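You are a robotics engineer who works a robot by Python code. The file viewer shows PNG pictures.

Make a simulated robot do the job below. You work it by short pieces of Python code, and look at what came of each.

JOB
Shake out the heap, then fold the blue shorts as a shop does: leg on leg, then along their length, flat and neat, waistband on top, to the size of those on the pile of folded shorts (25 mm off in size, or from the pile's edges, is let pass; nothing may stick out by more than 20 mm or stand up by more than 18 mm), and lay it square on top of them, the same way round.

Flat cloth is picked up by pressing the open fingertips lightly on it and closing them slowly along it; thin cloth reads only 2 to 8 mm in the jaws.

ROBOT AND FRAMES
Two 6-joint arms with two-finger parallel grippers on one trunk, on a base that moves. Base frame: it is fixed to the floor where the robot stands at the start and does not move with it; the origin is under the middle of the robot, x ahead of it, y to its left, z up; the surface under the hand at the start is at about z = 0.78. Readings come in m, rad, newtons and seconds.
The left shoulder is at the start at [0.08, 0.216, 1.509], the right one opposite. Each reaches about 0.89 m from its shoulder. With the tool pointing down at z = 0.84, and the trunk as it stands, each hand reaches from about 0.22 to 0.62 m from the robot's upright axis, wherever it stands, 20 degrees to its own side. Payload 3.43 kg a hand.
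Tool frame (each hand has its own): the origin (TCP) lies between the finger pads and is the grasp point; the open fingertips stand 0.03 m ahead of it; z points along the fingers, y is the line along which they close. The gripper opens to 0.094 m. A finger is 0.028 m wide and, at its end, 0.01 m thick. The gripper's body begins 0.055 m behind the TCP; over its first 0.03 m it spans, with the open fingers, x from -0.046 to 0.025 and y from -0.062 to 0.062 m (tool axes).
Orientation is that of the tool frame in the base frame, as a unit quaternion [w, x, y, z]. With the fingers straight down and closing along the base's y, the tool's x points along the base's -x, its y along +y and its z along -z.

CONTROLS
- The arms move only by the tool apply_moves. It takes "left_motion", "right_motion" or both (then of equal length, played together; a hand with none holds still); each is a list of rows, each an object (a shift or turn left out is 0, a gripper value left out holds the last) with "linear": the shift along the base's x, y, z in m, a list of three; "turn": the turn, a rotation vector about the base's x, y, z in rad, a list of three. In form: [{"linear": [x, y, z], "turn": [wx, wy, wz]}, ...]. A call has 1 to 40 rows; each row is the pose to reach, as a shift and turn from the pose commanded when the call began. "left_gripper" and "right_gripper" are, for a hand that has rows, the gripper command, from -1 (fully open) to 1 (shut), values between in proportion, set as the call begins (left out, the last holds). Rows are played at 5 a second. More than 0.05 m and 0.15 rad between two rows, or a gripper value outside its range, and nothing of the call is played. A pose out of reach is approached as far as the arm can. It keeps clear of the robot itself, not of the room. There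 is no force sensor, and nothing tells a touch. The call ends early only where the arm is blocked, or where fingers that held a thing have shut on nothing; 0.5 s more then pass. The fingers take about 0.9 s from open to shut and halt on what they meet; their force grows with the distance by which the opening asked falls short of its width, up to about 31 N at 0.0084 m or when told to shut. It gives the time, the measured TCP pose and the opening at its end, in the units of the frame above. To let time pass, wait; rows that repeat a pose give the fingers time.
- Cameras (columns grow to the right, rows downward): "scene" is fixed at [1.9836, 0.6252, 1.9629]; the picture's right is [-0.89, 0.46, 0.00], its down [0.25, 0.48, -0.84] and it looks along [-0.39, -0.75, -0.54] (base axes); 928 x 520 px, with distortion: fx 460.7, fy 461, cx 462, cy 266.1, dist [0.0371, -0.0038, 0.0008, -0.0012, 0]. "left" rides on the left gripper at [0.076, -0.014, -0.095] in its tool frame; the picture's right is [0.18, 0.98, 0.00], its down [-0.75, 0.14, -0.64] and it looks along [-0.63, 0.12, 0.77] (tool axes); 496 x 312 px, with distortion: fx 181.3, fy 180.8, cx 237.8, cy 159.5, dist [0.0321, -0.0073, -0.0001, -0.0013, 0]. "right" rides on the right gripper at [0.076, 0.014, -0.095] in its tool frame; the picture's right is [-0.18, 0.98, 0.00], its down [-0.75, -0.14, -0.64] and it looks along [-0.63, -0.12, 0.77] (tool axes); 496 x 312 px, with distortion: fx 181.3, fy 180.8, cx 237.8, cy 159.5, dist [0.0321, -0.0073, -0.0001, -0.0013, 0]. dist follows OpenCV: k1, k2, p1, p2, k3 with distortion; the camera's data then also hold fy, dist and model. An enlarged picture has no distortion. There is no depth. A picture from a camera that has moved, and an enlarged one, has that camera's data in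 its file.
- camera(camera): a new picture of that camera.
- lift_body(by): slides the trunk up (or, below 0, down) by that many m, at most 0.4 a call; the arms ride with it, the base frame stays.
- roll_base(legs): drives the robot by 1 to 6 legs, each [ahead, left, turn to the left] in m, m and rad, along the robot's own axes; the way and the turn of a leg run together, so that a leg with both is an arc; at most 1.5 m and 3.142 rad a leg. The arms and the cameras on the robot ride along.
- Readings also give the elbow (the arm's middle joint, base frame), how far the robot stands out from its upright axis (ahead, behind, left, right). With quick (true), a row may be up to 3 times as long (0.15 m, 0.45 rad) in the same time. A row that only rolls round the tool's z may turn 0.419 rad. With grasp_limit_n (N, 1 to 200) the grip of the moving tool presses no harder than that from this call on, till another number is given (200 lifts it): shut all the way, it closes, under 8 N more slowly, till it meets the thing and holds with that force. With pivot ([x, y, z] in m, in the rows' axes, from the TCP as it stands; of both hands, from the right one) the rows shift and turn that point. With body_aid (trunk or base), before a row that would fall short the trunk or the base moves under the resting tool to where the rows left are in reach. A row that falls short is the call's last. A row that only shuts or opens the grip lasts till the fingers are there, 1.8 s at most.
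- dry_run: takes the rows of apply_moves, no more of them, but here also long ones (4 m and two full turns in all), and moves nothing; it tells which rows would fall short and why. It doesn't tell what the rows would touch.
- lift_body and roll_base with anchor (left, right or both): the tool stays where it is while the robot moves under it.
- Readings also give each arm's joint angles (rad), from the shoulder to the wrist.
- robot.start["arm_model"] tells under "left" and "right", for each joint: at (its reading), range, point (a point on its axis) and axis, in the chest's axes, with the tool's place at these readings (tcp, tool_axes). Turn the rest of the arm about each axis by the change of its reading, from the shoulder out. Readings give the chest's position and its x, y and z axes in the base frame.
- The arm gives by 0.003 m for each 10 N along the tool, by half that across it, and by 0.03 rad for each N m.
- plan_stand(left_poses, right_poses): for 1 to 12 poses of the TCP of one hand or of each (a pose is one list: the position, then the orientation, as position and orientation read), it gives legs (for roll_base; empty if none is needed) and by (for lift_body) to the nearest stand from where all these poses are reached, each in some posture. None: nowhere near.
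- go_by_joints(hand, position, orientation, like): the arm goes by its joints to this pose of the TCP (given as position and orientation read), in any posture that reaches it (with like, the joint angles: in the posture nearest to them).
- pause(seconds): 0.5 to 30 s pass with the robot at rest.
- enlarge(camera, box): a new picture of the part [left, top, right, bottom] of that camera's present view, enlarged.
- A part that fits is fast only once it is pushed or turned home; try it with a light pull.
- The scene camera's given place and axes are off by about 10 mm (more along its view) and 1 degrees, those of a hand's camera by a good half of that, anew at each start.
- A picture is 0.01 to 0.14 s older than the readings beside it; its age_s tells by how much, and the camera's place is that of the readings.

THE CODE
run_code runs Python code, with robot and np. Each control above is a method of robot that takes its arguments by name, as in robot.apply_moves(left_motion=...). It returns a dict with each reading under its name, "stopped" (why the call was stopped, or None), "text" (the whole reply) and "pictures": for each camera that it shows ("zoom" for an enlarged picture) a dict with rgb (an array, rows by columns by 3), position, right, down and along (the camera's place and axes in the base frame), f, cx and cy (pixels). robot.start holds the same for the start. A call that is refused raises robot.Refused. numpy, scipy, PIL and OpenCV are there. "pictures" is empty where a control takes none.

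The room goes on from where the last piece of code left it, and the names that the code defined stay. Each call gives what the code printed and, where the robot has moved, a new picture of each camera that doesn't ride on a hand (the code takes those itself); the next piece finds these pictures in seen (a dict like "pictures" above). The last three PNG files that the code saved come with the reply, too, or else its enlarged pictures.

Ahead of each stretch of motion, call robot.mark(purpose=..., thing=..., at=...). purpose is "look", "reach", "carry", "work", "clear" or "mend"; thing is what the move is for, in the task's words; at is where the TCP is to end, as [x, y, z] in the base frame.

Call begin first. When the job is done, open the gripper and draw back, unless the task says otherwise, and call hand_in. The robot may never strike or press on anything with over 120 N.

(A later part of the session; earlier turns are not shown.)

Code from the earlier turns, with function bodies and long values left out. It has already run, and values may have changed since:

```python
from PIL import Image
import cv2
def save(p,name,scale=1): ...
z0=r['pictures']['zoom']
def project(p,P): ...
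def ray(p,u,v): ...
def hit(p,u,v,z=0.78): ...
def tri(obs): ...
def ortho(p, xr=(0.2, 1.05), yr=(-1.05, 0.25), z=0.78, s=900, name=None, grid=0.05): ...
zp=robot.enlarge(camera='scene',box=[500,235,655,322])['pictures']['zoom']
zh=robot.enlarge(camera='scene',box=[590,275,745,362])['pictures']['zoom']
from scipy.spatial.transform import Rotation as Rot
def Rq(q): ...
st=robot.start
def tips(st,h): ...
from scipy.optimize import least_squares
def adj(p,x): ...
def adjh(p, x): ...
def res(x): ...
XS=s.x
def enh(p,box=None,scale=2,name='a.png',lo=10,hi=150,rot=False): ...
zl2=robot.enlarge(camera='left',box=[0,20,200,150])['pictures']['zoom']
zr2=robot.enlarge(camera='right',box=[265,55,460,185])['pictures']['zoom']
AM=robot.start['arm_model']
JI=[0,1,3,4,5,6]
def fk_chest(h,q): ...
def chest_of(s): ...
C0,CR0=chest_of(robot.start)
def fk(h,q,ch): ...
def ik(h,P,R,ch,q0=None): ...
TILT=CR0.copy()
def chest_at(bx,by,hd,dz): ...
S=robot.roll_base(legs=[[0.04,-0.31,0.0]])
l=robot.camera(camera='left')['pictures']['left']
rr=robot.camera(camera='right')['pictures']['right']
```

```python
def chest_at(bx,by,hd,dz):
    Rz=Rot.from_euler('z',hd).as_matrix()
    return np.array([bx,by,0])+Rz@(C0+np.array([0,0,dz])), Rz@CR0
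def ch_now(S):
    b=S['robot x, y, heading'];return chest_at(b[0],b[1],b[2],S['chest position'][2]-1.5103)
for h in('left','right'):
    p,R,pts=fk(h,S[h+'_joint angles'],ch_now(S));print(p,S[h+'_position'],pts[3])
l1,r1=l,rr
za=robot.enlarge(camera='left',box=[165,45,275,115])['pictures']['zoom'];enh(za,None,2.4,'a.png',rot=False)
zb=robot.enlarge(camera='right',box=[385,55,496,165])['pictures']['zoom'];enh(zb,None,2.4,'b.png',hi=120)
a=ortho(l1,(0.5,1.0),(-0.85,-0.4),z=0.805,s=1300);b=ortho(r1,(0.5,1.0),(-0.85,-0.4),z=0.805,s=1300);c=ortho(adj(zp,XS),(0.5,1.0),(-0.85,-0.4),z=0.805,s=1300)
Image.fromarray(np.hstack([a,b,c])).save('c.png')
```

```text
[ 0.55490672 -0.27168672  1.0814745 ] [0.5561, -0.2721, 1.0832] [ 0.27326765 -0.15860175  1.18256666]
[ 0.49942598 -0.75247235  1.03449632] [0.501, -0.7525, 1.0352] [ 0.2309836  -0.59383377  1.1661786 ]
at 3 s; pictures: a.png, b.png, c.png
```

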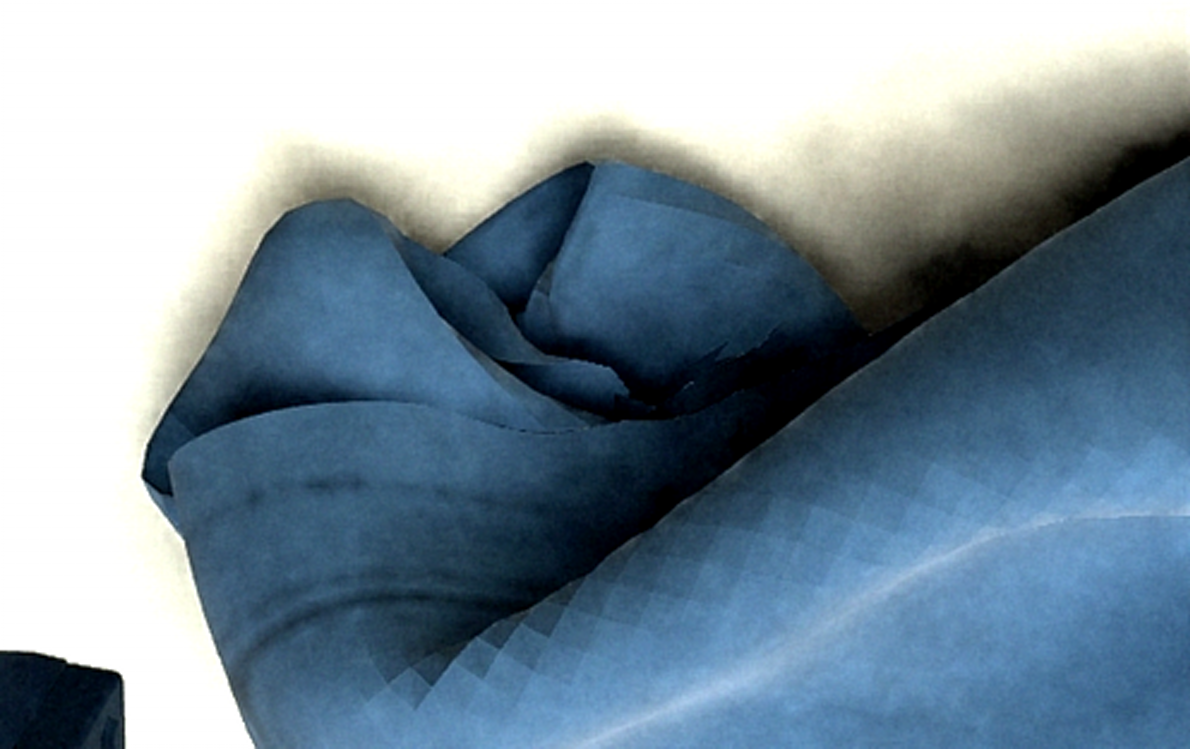

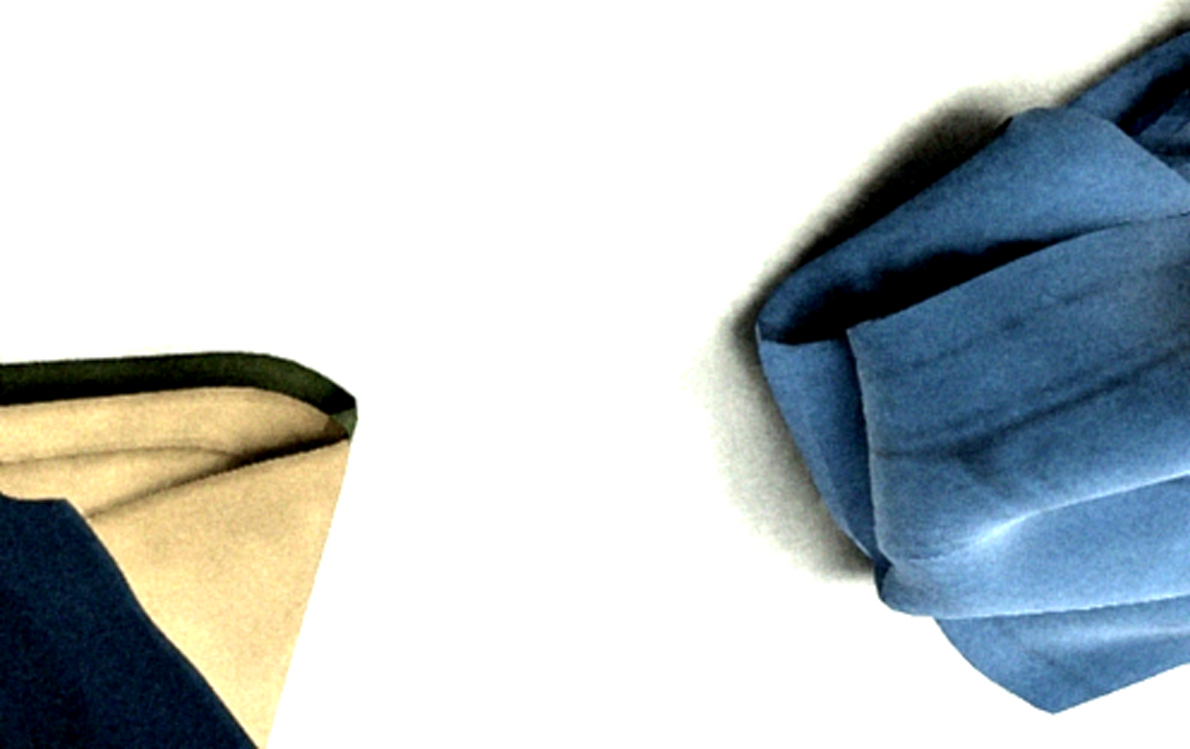

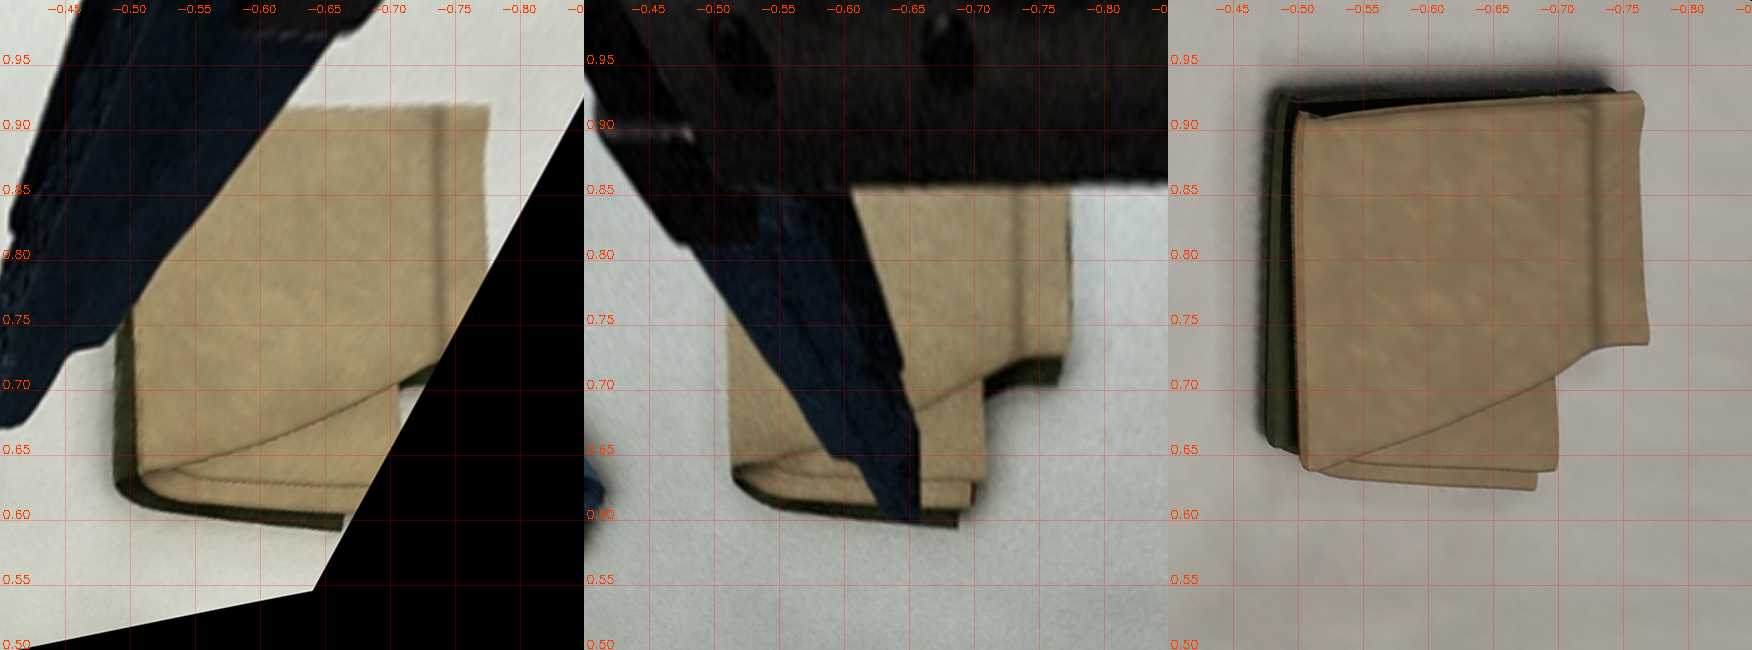

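```python
k=2.4
print('tip',tri([(zl2,272/k,160/k),(za,592/k,162/k)]), tri([(zl2,272/k,160/k),(za,592/k,162/k),(zr2,322/k,325/k)]))
print('V inner',tri([(zl2,268/k,232/k),(za,530/k,300/k)]))
print('lobe',tri([(zl2,125/k,183/k),(za,335/k,200/k),(zb,1045/k,107/k)]))
print('wb top',tri([(zl2,78/k,315/k),(za,170/k,460/k),(zb,848/k,330/k)]))
print('wb low',tri([(za,143/k,477/k),(zb,757/k,325/k),(zr2,108/k,510/k)]))
print('hem corner',tri([(l1,488/2,329/2),(zb,1055/k,713/k),(adj(zh,XS),270,394)]))
print('table near-right',tri([(r1,177/2,78/2),(adj(z0,XS),387,65)]))
print('table near-left',hit(l1,891/2,50/2))
a=ortho(za,(0.52,0.70),(-0.42,-0.22),z=0.79,s=3500,grid=0.02);b=ortho(zl2,(0.52,0.70),(-0.42,-0.22),z=0.79,s=3500,grid=0.02)
im=np.hstack([a,b]).astype(float);Image.fromarray(np.clip(im*1.5,0,255).astype(np.uint8)).save('a.png')
```

```text
tip (array([ 0.5631103 , -0.30531928,  0.79771194]), [np.float64(0.0011727023792651847), np.float64(0.0011727023792653132)]) (array([ 0.56579509, -0.30870925,  0.7934841 ]), [np.float64(0.002491821229378527), np.float64(0.0033422964410960345), np.float64(0.004084714131885434)])
V inner (array([ 0.58557723, -0.31343227,  0.80125663]), [np.float64(0.002123486779345592), np.float64(0.002123486779345596)])
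lobe (array([ 0.58130868, -0.35492279,  0.79259412]), [np.float64(0.0041999379542480295), np.float64(0.00513955774097509), np.float64(0.004216054272848431)])
wb top (array([ 0.62846485, -0.38366437,  0.80221918]), [np.float64(0.006961182626811244), np.float64(0.006397984307641806), np.float64(0.0062101201797409855)])
wb low (array([ 0.64260751, -0.38757959,  0.77987326]), [np.float64(0.0009048521036606992), np.float64(0.0007969904090036249), np.float64(0.0015462287545693616)])
hem corner (array([ 0.82269717, -0.20401769,  0.78251152]), [np.float64(0.0019384379917458464), np.float64(0.006616704372279325), np.float64(0.006695061891522113)])
table near-right (array([ 0.42497226, -0.9814893 ,  0.77419749]), [np.float64(0.0012304078611924325), np.float64(0.0012304078611926738)])
table near-left [0.4438813  0.07232175 0.78      ]
at 3 s; pictures: a.png
```

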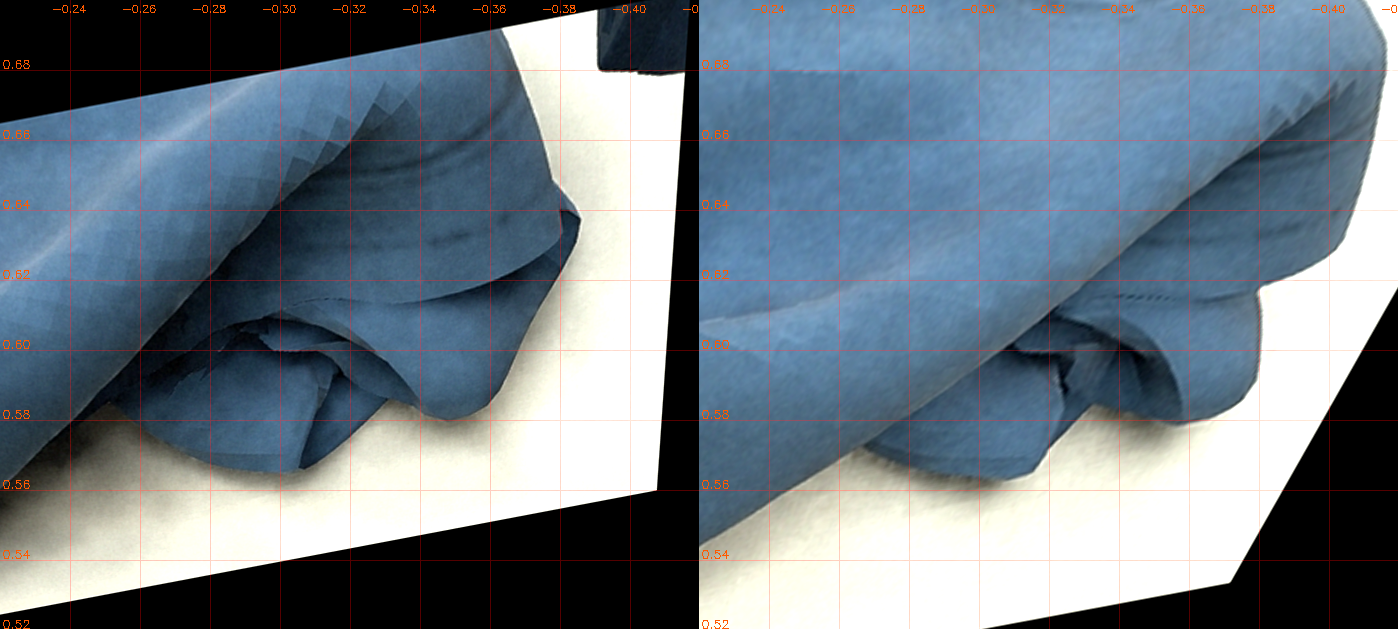

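```python
from scipy.spatial.transform import Slerp
from scipy.interpolate import PchipInterpolator
RD=np.diag([-1.,1.,-1.])
def ori(yaw=0,pitch=0,roll=0):
    # degrees. yaw about z; pitch>0: fingers point ahead; roll>0: fingers point to the left
    return Rot.from_euler('z',yaw,degrees=True).as_matrix()@Rot.from_euler('y',-pitch,degrees=True).as_matrix()@Rot.from_euler('x',roll,degrees=True).as_matrix()@RD
CMD={}
def sync(hs=('left','right')):
    for h in hs: CMD[h]=(np.array(S[h+'_position']),Rq(S[h+'_orientation']))
sync()
def path(h,wps,N,ease=True,start=None):
    p0,R0=start or CMD[h]
    P=[p0]+[np.array(w[0],float) for w in wps];Rs=[R0]
    for w in wps: Rs.append(w[1] if len(w)>1 and w[1] is not None else Rs[-1])
    if all(len(w)>2 for w in wps): d=np.array([0]+[w[2] for w in wps],float)
    else:
        d=np.r_[0,np.cumsum([max(np.linalg.norm(P[i+1]-P[i]),Rot.from_matrix(Rs[i+1]@Rs[i].T).magnitude()/3,1e-4) for i in range(len(wps))])]
    d=d/d[-1]
    t=np.arange(1,N+1)/N
    if ease: t=0.5*t+0.5*(3*t*t-2*t**3)
    t=np.clip(t,0,1)
    return list(zip(PchipInterpolator(d,np.array(P))(t),Slerp(d,Rot.from_matrix(Rs))(t).as_matrix()))
def rows_of(h,poses):
    p0,R0=CMD[h]
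    return [{'linear':[float(a) for a in p-p0],'turn':[float(a) for a in Rot.from_matrix(R@R0.T).as_rotvec()]} for p,R in poses]
def steps(h,poses):
    ps=[CMD[h]]+poses
    return max(np.linalg.norm(b[0]-a[0]) for a,b in zip(ps,ps[1:])),max(Rot.from_matrix(b[1]@a[1].T).magnitude() for a,b in zip(ps,ps[1:]))
def show():
    for h in('left','right'):
        e=Rot.from_matrix(Rq(S[h+'_orientation'])@CMD[h][1].T).magnitude()
        print(h,S[h+'_position'],'err',np.round(np.array(S[h+'_position'])-CMD[h][0],4),round(e,3),'gap',S[h+'_finger_gap'],'q',S[h+'_joint angles'],'el',S[h+'_elbow'])
    print('t',S['t'],'stopped',S['stopped'],'base',S['robot x, y, heading'],'chest z',S['chest position'][2])
def play(poses,gl=None,gr=None,dry=False,**kw):
    global S
    a={h+'_motion':rows_of(h,p) for h,p in poses.items()}
    if dry:
        r=robot.dry_run(**a);print(r['text']);return r
    if gl is not None:a['left_gripper']=gl
    if gr is not None:a['right_gripper']=gr
    S=robot.apply_moves(**a,**kw)
    for h,p in poses.items(): CMD[h]=p[-1]
    if S['stopped']: print(S['text'])
    show();return S
def plan(L=None,R=None,v=0.045,w=0.14,nmin=1,ease=True):
    W={h:x for h,x in(('left',L),('right',R)) if x}
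    for N in range(nmin,41):
        poses={h:path(h,x,N,ease) for h,x in W.items()}
        if all(steps(h,p)[0]<=v and steps(h,p)[1]<=w for h,p in poses.items()): return poses
    raise Exception('too long')
def go(L=None,R=None,gl=None,gr=None,v=0.045,w=0.14,nmin=1,ease=True,dry=False,**kw):
    return play(plan(L,R,v,w,nmin,ease),gl,gr,dry,**kw)
def gcmd(gap): return float(np.clip(1-2*gap/0.094,-1,1))
def cam(h): return robot.camera(camera=h)['pictures'][h]
def zoom(h,box):
    p=robot.enlarge(camera=h,box=[int(b) for b in box])['pictures']['zoom']
    return adj(p,XS) if h=='scene' else p
SC=adj(robot.start['pictures']['scene'],XS)
def zat(P,w=155,h='scene'):
    c=SC if h=='scene' else cam(h)
    H,W=c['rgb'].shape[:2];u,v=project(c,P);hh=w*H/W
    x0=np.clip(u-w/2,0,W-w);y0=np.clip(v-hh/2,0,H-hh)
    return zoom(h,[x0,y0,x0+w,y0+hh])
robot.mark(purpose='reach',thing='blue shorts, waistband',at=[0.555,-0.29,0.92])
go(L=[([0.545,-0.29,0.92],ori(0,0))])
l2=cam('left');save(l2,'l.png',2)
za=zat([0.59,-0.30,0.79],200,'left');enh(za,None,2.6,'a.png',hi=130)
```

```text
left [0.5443, -0.2885, 0.9193] err [-0.0007  0.0015 -0.0007] 0.003 gap 0.0939 q [-0.429, 0.325, 0.0, 1.199, -0.002, -1.522, 0.428] el [0.256, -0.158, 1.177]
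right [0.5011, -0.7508, 1.0358] err [0.0001 0.0017 0.0006] 0.002 gap 0.0939 q [0.536, 0.262, 0.0, 1.656, 0.002, -1.915, -0.534] el [0.232, -0.5929, 1.168]
t 4.5 stopped None base [0.0393, -0.3119, 0.003] chest z 1.5084
at 4 s; pictures: scene, l.png, a.png
```

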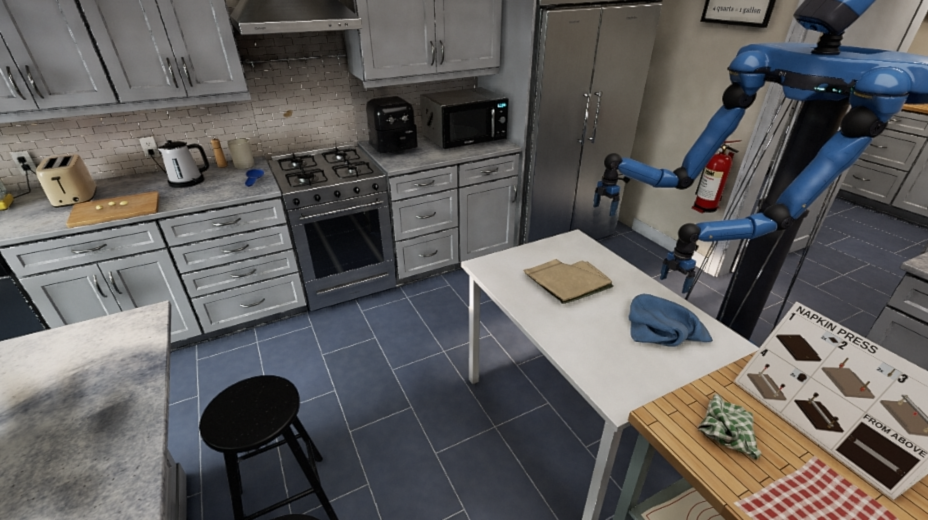

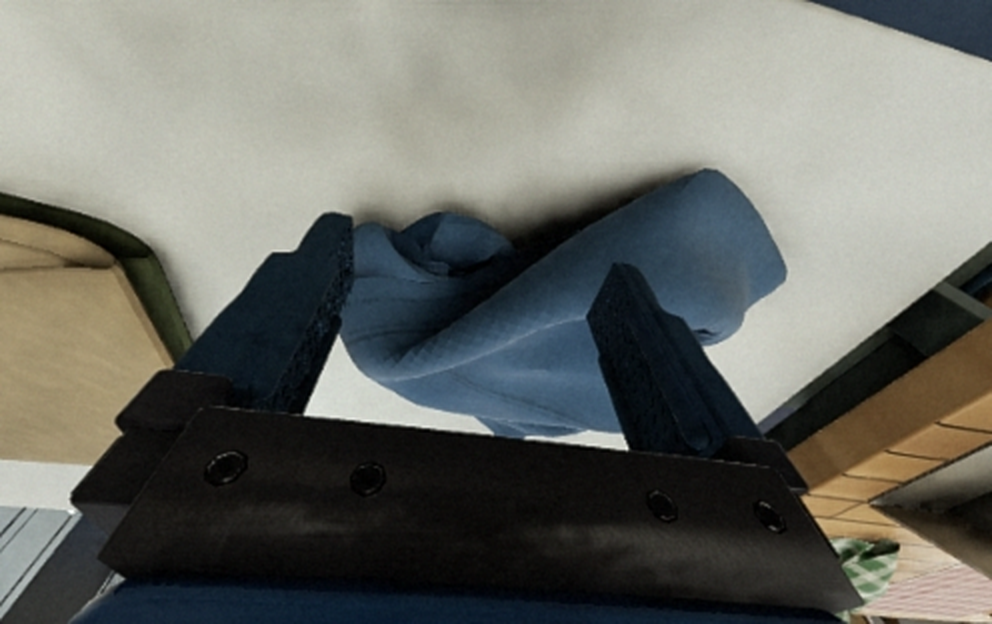

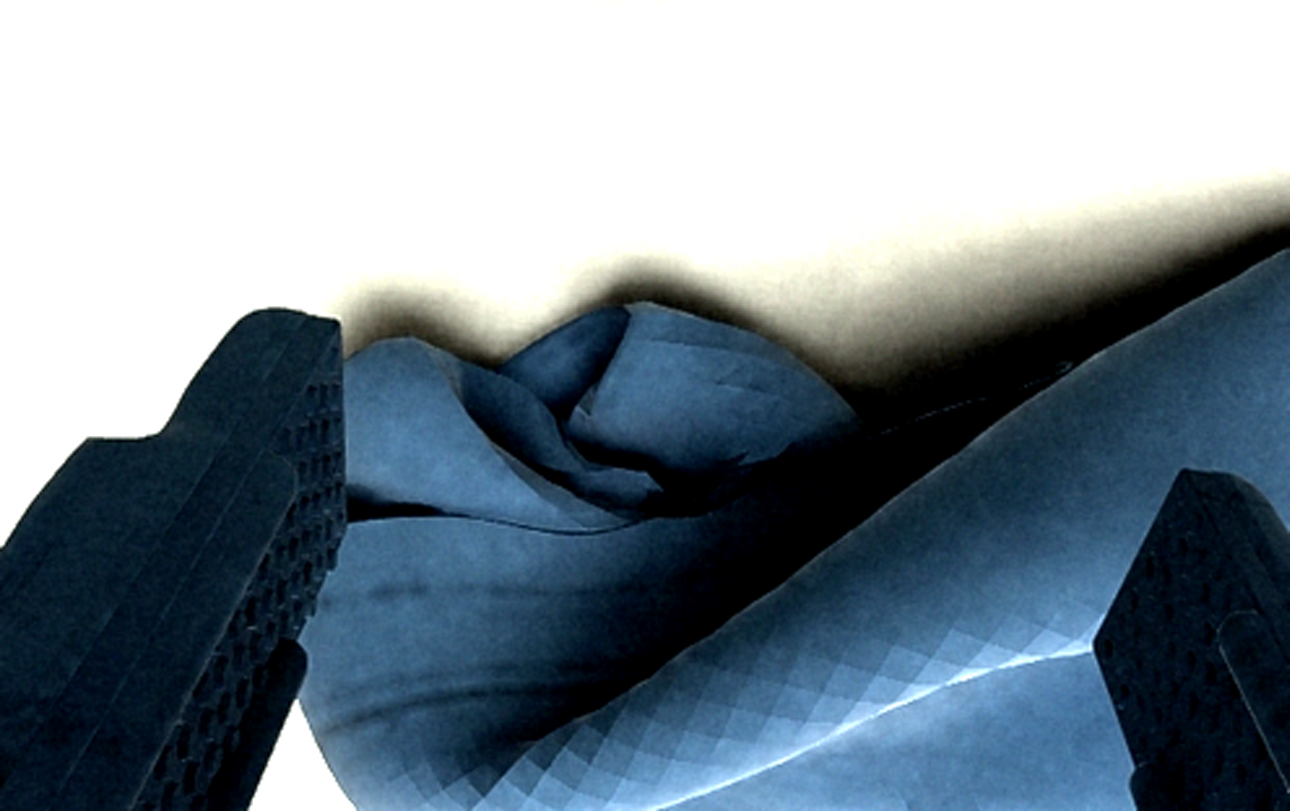

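```python
k=2.6
print('tip',tri([(za,633/k,303/k),(zl2,272/2.4,160/2.4)]))
print('tbl',tri([(robot.start['pictures'].get('left',None) or zl2,388,1),(l1,891/2,50/2)]))
robot.mark(purpose='reach',thing='blue shorts, waistband',at=[0.569,-0.303,0.81])
go(L=[([0.566,-0.302,0.86],ori(0,0)),([0.569,-0.303,0.811],None)],gl=gcmd(0.052),v=0.03)
l3=cam('left');save(l3,'l.png',2)
za=zat([0.58,-0.30,0.79],200,'left');enh(za,None,2.0,'a.png',hi=130)
```

```text
tip (array([ 0.56271116, -0.30455166,  0.79921665]), [np.float64(0.0012599760845320154), np.float64(0.0012599760845320436)])
tbl (array([0.35815828, 0.61238091, 0.18846309]), [np.float64(0.032682936367052384), np.float64(0.03268293636705232)])
left [0.5681, -0.3012, 0.8293] err [-0.0009  0.0018  0.0183] 0.003 gap 0.0521 q [-0.433, 0.709, 0.0, 0.208, -0.002, -0.915, 0.433] el [0.359, -0.206, 1.257]
right [0.501, -0.7508, 1.0359] err [0.     0.0017 0.0007] 0.002 gap 0.0939 q [0.536, 0.262, 0.0, 1.656, 0.002, -1.915, -0.534] el [0.232, -0.5929, 1.168]
t 6.2 stopped None base [0.0393, -0.3119, 0.003] chest z 1.5085
at 6 s; pictures: scene, l.png, a.png
```

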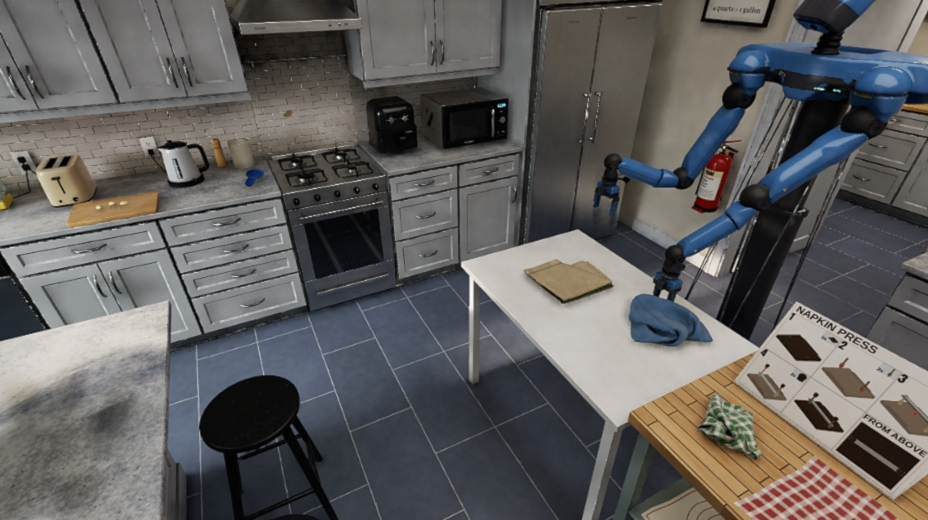

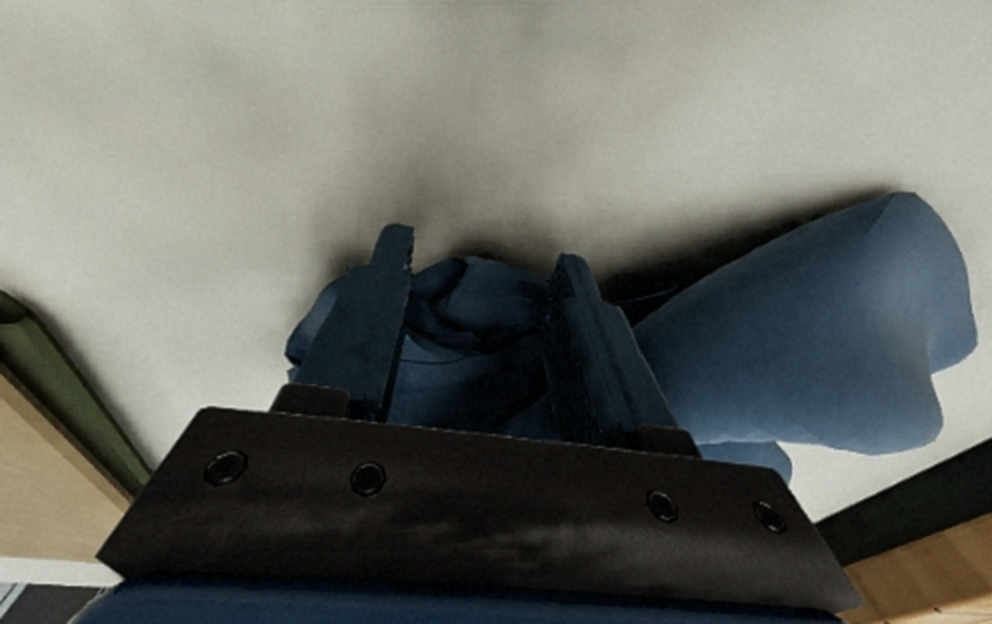

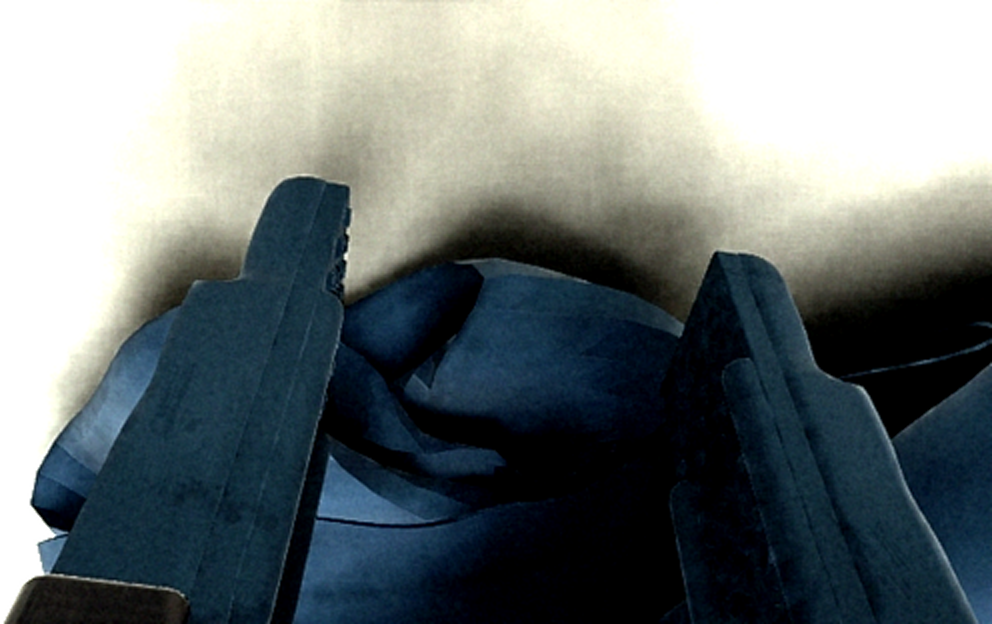

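```python
print(S['text'])
S=robot.lift_body(by=-0.10,anchor='left');sync();show()
go(L=[([0.570,-0.303,0.810],ori(0,0))],v=0.012)
l3=cam('left');save(l3,'l.png',2)
```

```text
t: 6.2
left_position: [0.5681, -0.3012, 0.8293]
left_orientation: [0.001, -0.001, 1.0, 0.001]
left_finger_gap: 0.0521
left_joint angles: [-0.433, 0.709, 0.0, 0.208, -0.002, -0.915, 0.433]
left_elbow: [0.359, -0.206, 1.257]
left hand out of reach, approached as far as the arm can: row 5 (row 5: the arm is stretched; short by 0.018 m and 0.0 rad)
right_position: [0.501, -0.7508, 1.0359]
right_orientation: [0.002, -0.001, 1.0, 0.0]
right_finger_gap: 0.0939
right_joint angles: [0.536, 0.262, 0.0, 1.656, 0.002, -1.915, -0.534]
right_elbow: [0.232, -0.5929, 1.168]
left joints allow a turn about the tool's z of: [3.316, -2.443]
trunk travel left (down, up): [-0.84, 0.0]
robot x, y, heading: [0.0393, -0.3119, 0.003]
stands out: [0.58, 0.36, 0.35, 0.5]
chest position: [0.0404, -0.3118, 1.5085]
chest axes: [[1.0, 0.0027, -0.0002], [-0.0027, 1.0, 0.0001], [0.0002, -0.0001, 1.0]]
left [0.5682, -0.3012, 0.8295] err [0. 0. 0.] 0.0 gap 0.0521 q [-0.433, 0.791, 0.0, 0.042, -0.002, -0.831, 0.433] el [0.377, -0.214, 1.276]
right [0.5006, -0.7505, 1.0322] err [0. 0. 0.] 0.0 gap 0.0939 q [0.536, 0.26, 0.0, 1.658, 0.002, -1.915, -0.534] el [0.232, -0.592, 1.164]
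t 7.2 stopped None base [0.0393, -0.3118, 0.003] chest z 1.5047
left [0.5673, -0.3007, 0.8255] err [-0.0027  0.0023  0.0155] 0.003 gap 0.0521 q [-0.433, 0.724, 0.0, 0.171, -0.002, -0.895, 0.433] el [0.363, -0.207, 1.2581]
right [0.5004, -0.7503, 1.0324] err [-0.0002  0.0002  0.0002] 0.0 gap 0.0939 q [0.536, 0.26, 0.0, 1.658, 0.002, -1.915, -0.534] el [0.232, -0.592, 1.164]
t 7.7 stopped None base [0.0393, -0.3118, 0.001] chest z 1.5048
at 8 s; pictures: scene, l.png
```

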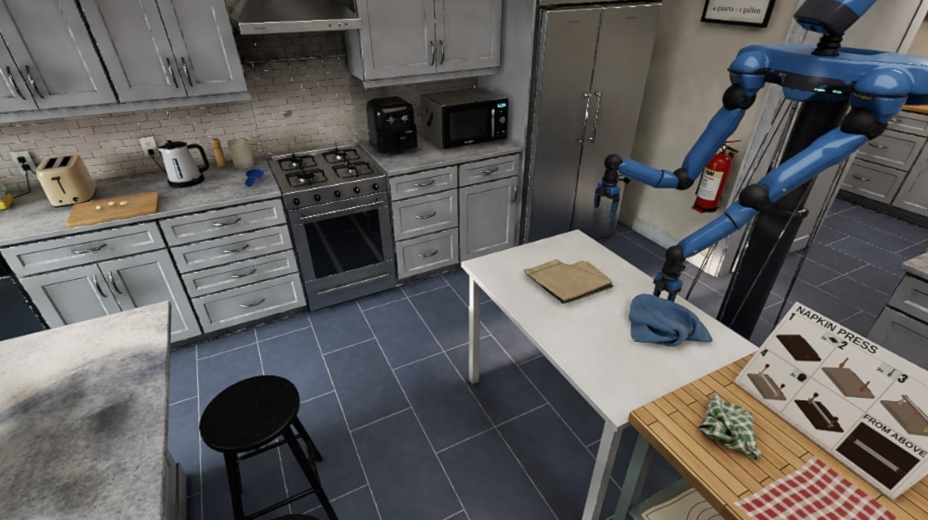

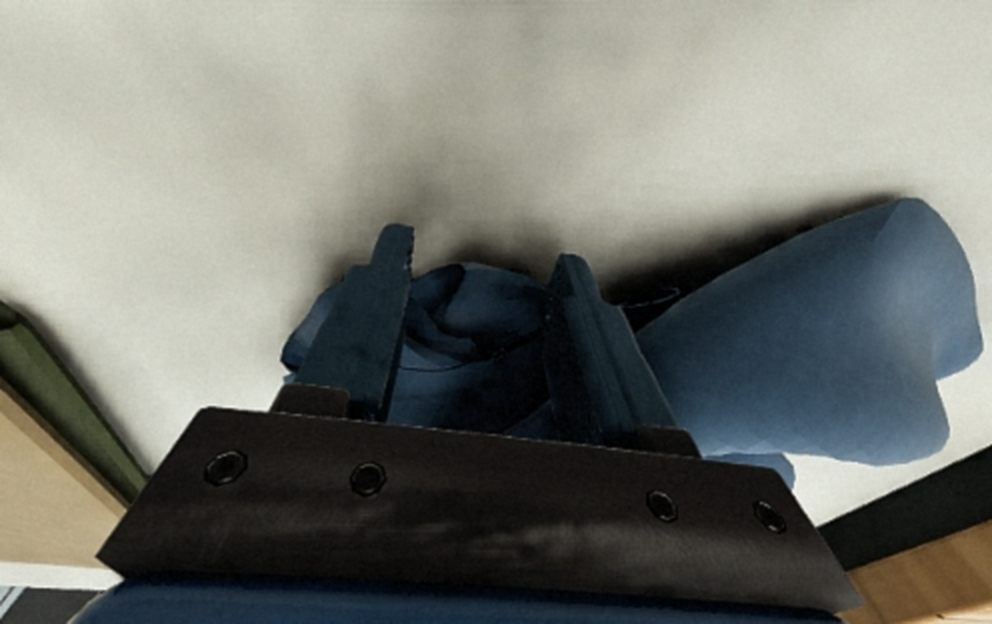

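```python
S=robot.lift_body(by=-0.0155);print(S['text']);sync()
l3=cam('left');save(l3,'l.png',2)
```

```text
t: 8.6
left_position: [0.5687, -0.3014, 0.8118]
left_orientation: [0.002, -0.002, 1.0, 0.004]
left_finger_gap: 0.0524
left_joint angles: [-0.435, 0.714, 0.0, 0.201, -0.01, -0.915, 0.442]
left_elbow: [0.36, -0.207, 1.24]
right_position: [0.5005, -0.7509, 1.0169]
right_orientation: [0.003, -0.001, 1.0, 0.0]
right_finger_gap: 0.0939
right_joint angles: [0.536, 0.262, 0.0, 1.656, 0.002, -1.915, -0.534]
right_elbow: [0.232, -0.593, 1.149]
trunk travel left (down, up): [-0.821, 0.019]
robot x, y, heading: [0.0392, -0.3118, 0.003]
stands out: [0.58, 0.36, 0.35, 0.5]
chest position: [0.0392, -0.3117, 1.4891]
chest axes: [[1.0, 0.0027, 0.0005], [-0.0027, 1.0, 0.0001], [-0.0005, -0.0001, 1.0]]
at 9 s; pictures: scene, l.png
```

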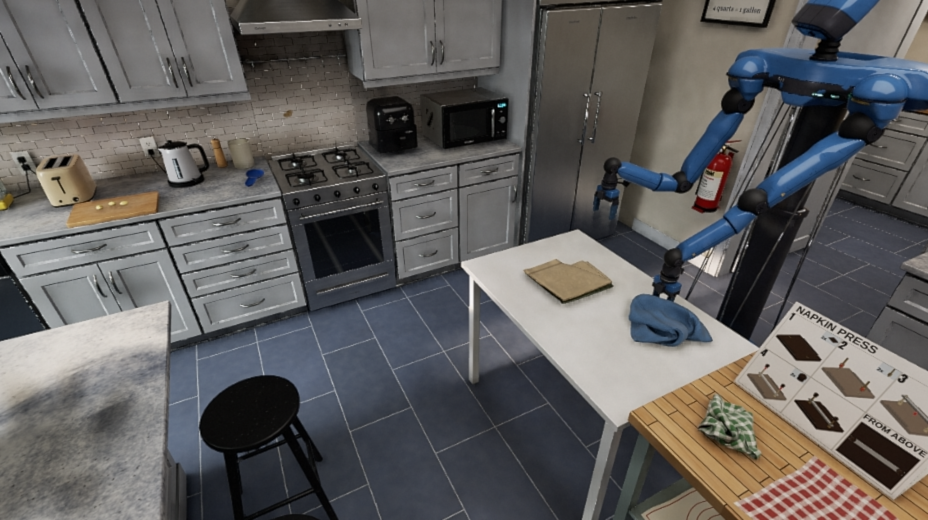

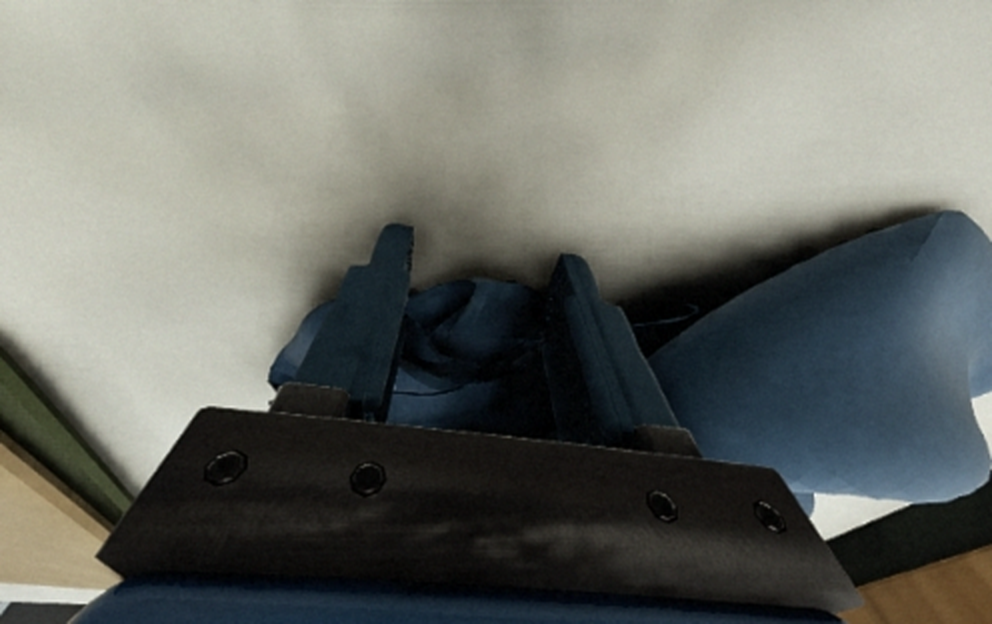

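```python
go(L=[(CMD['left'][0],None)],gl=1,nmin=4,grasp_limit_n=31)
l3=cam('left');save(l3,'a.png',2)
robot.mark(purpose='work',thing='blue shorts: lift to shake out',at=[0.6,-0.25,1.42])
go(L=[([0.56,-0.305,0.87],ori(0,2)),([0.56,-0.305,0.98],ori(0,12))],v=0.035)
l3=cam('left');save(l3,'l.png',2)
z=zat([0.6,-0.28,0.88],200);save(z,'b.png')
```

```text
left [0.5702, -0.3022, 0.8123] err [ 0.0015 -0.0008  0.0005] 0.012 gap 0.0047 q [-0.431, 0.712, 0.0, 0.206, 0.002, -0.913, 0.429] el [0.36, -0.206, 1.239]
right [0.5004, -0.7509, 1.0169] err [-0.0001  0.      0.    ] 0.002 gap 0.0939 q [0.536, 0.262, 0.0, 1.656, 0.002, -1.915, -0.534] el [0.232, -0.593, 1.149]
t 14.4 stopped None base [0.0393, -0.3118, 0.003] chest z 1.489
left [0.5588, -0.3045, 0.978] err [-0.0012  0.0005 -0.002 ] 0.012 gap 0.0043 q [-0.483, 0.262, 0.0, 1.522, -0.086, -1.595, 0.464] el [0.234, -0.155, 1.148]
right [0.5014, -0.751, 1.0165] err [ 0.0009 -0.0001 -0.0004] 0.002 gap 0.0939 q [0.536, 0.262, 0.0, 1.656, 0.002, -1.916, -0.534] el [0.232, -0.593, 1.148]
t 16.4 stopped None base [0.0393, -0.3118, 0.003] chest z 1.4888
at 18 s; pictures: scene, a.png, l.png, b.png
```

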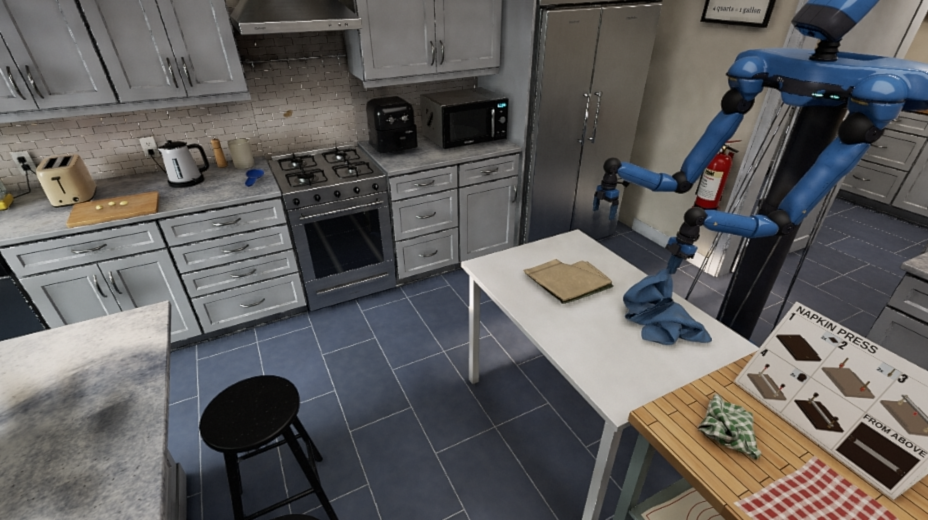

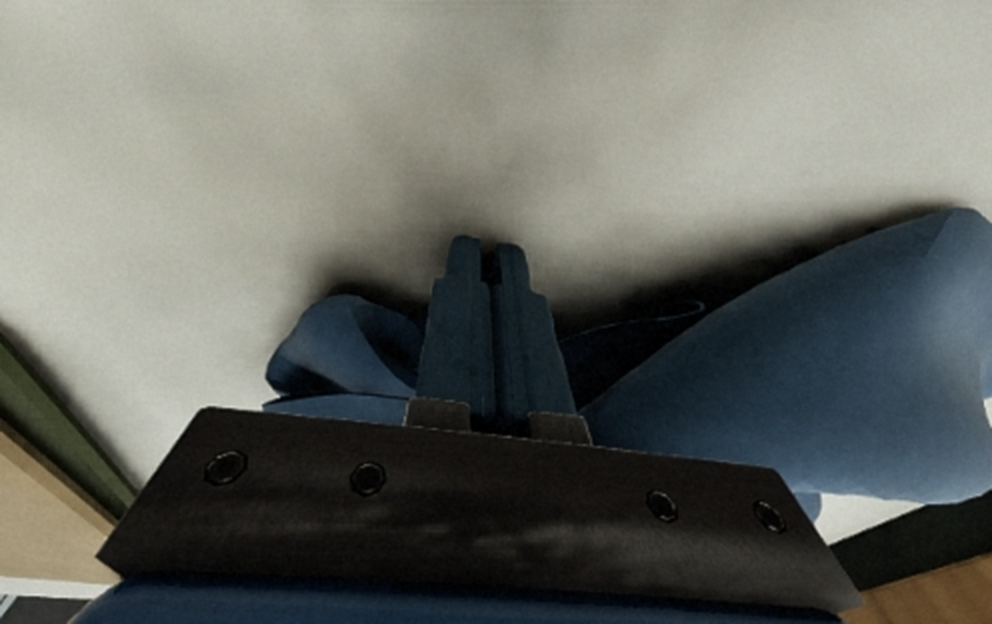

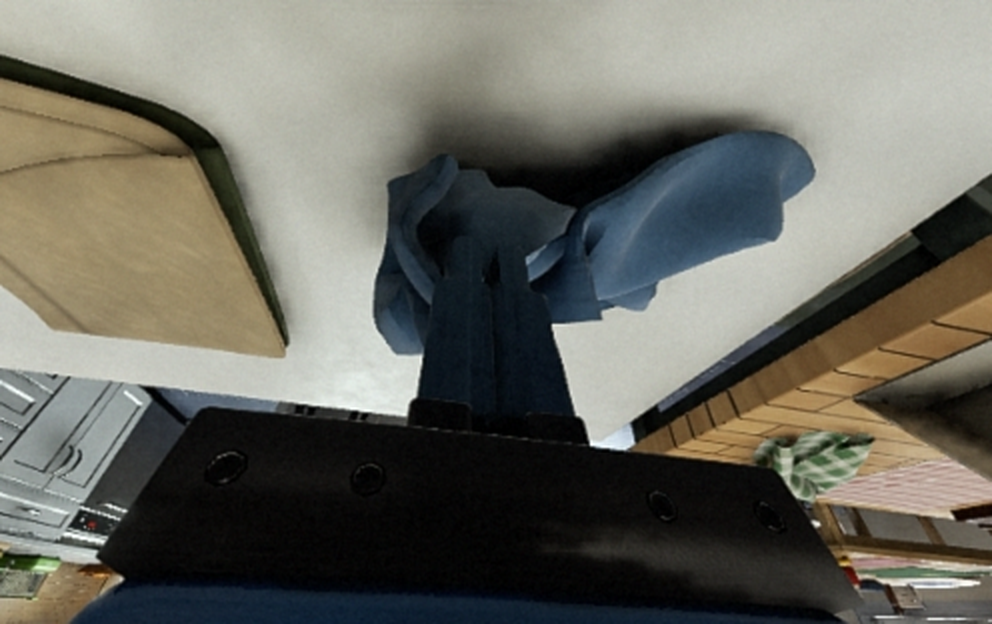

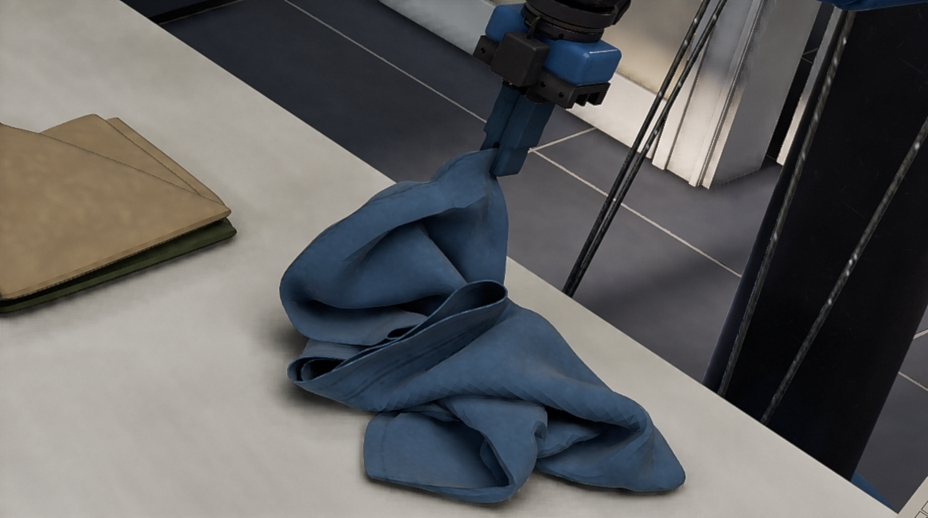

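```python
zs=zat([0.62,-0.26,0.87],155);enh(zs,[180,40,760,518],2.0,'a.png',hi=130)
zl=zoom('left',[170,50,420,200]);enh(zl,None,2.4,'b.png',hi=120)
zr=zoom('right',[330,40,496,200]);enh(zr,None,2.4,'c.png',hi=110)
```

```text
at 18 s; pictures: a.png, b.png, c.png
```

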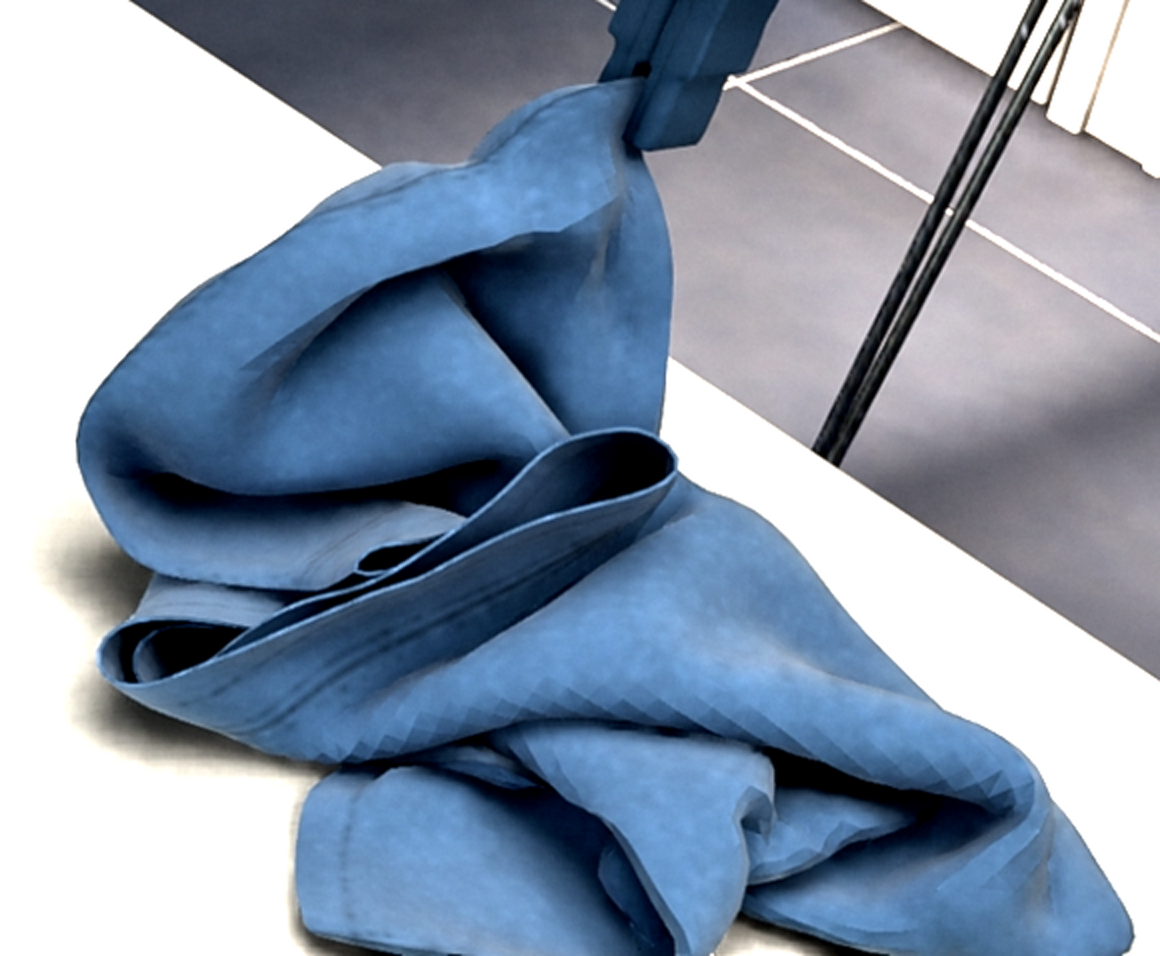

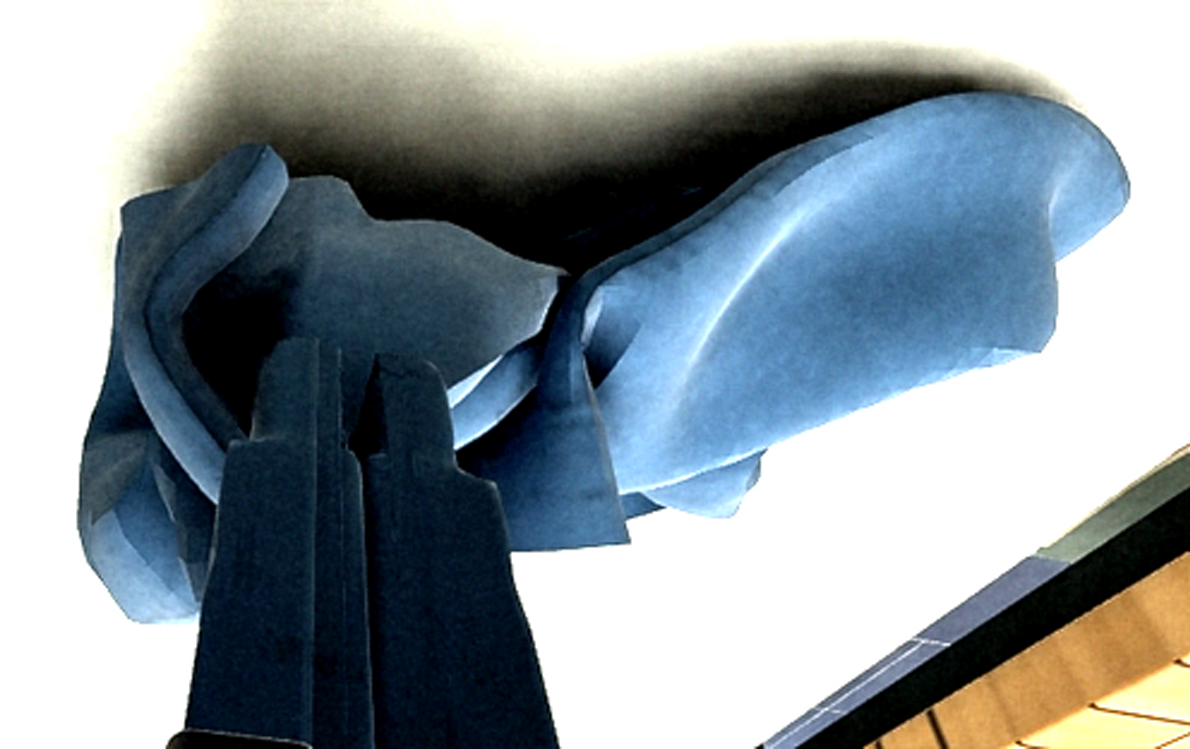

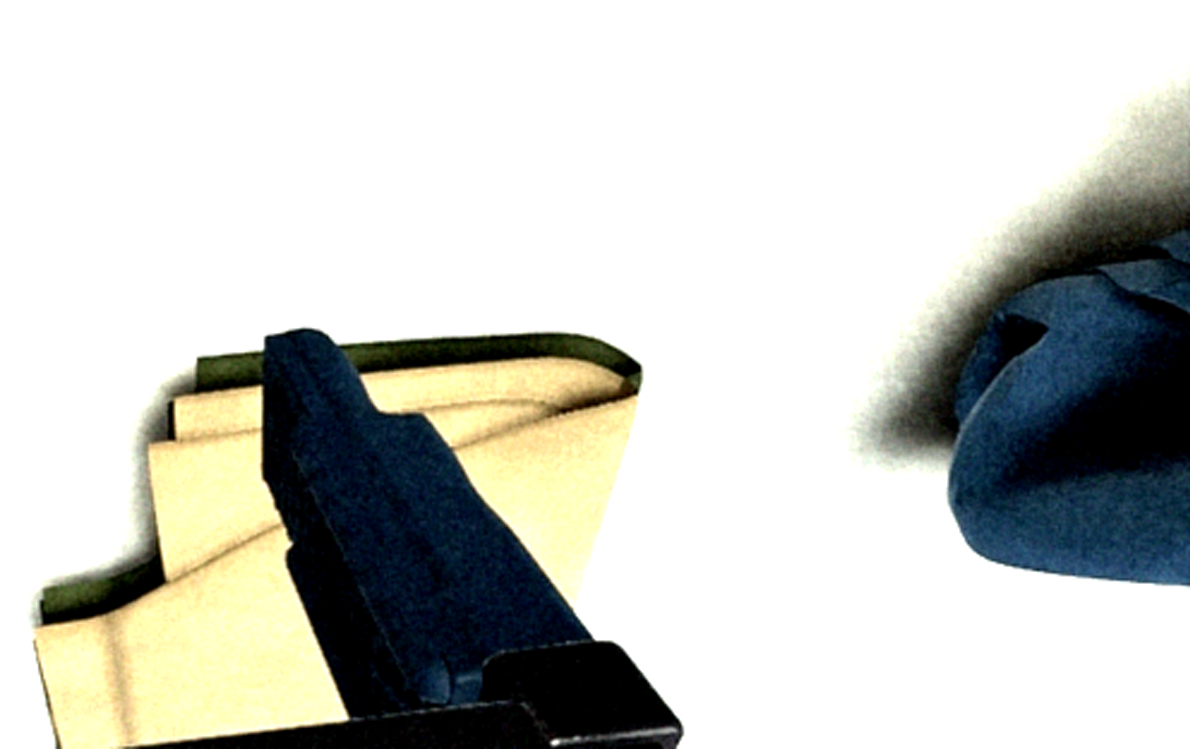

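```python
def check(poses,ch=None,verbose=True,q0=None):
    ch=ch or ch_now(S);out={}
    for h,ps in poses.items():
        q=np.array(S[h+'_joint angles']) if q0 is None else q0[h];worst=0;mm=9;qs=[];els=[];dq=0
        for p,R in ps:
            qn,e,m=ik(h,p,R,ch,q)
            if qs: dq=max(dq,np.abs(qn-q).max())
            q=qn;worst=max(worst,e);mm=min(mm,m);qs.append(q);els.append(fk(h,q,ch)[2][3])
        out[h]=(np.array(qs),np.array(els))
        if verbose: print(h,'N',len(ps),'err %.4f margin %.2f dq %.2f'%(worst,mm,dq),'qmin',np.round(np.min(qs,0),2),'qmax',np.round(np.max(qs,0),2),'elbow zmin %.2f'%np.min(np.array(els)[:,2]))
    return out
P=plan(L=[([0.60,-0.28,1.15],ori(-10,35)),([0.66,-0.28,1.46],ori(-20,75))],v=0.045)
check(P)
robot.mark(purpose='work',thing='blue shorts: lift to shake out',at=[0.66,-0.28,1.46])
play(P)
S=robot.pause(seconds=1.0)
zs=zat([0.66,-0.28,1.15],420);enh(zs,None,1.3,'a.png',hi=170)
rr=cam('right');save(rr,'r.png',2)
```

```text
left N 14 err 0.0000 margin 0.35 dq 0.09 qmin [-0.48  0.24  0.    1.59 -0.14 -1.65 -0.01] qmax [-0.32  0.64  0.    2.21  0.03 -1.54  0.44] elbow zmin 1.14
left [0.6586, -0.2803, 1.458] err [-0.0014 -0.0003 -0.002 ] 0.012 gap 0.0043 q [-0.318, 0.637, 0.0, 2.215, 0.04, -1.55, -0.012] el [0.352, -0.172, 1.22]
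right [0.5014, -0.7509, 1.0164] err [ 0.0009  0.     -0.0005] 0.002 gap 0.0939 q [0.536, 0.262, 0.0, 1.656, 0.002, -1.916, -0.534] el [0.232, -0.593, 1.148]
t 21.6 stopped None base [0.0393, -0.3118, 0.003] chest z 1.4888
at 24 s; pictures: scene, a.png, r.png
```

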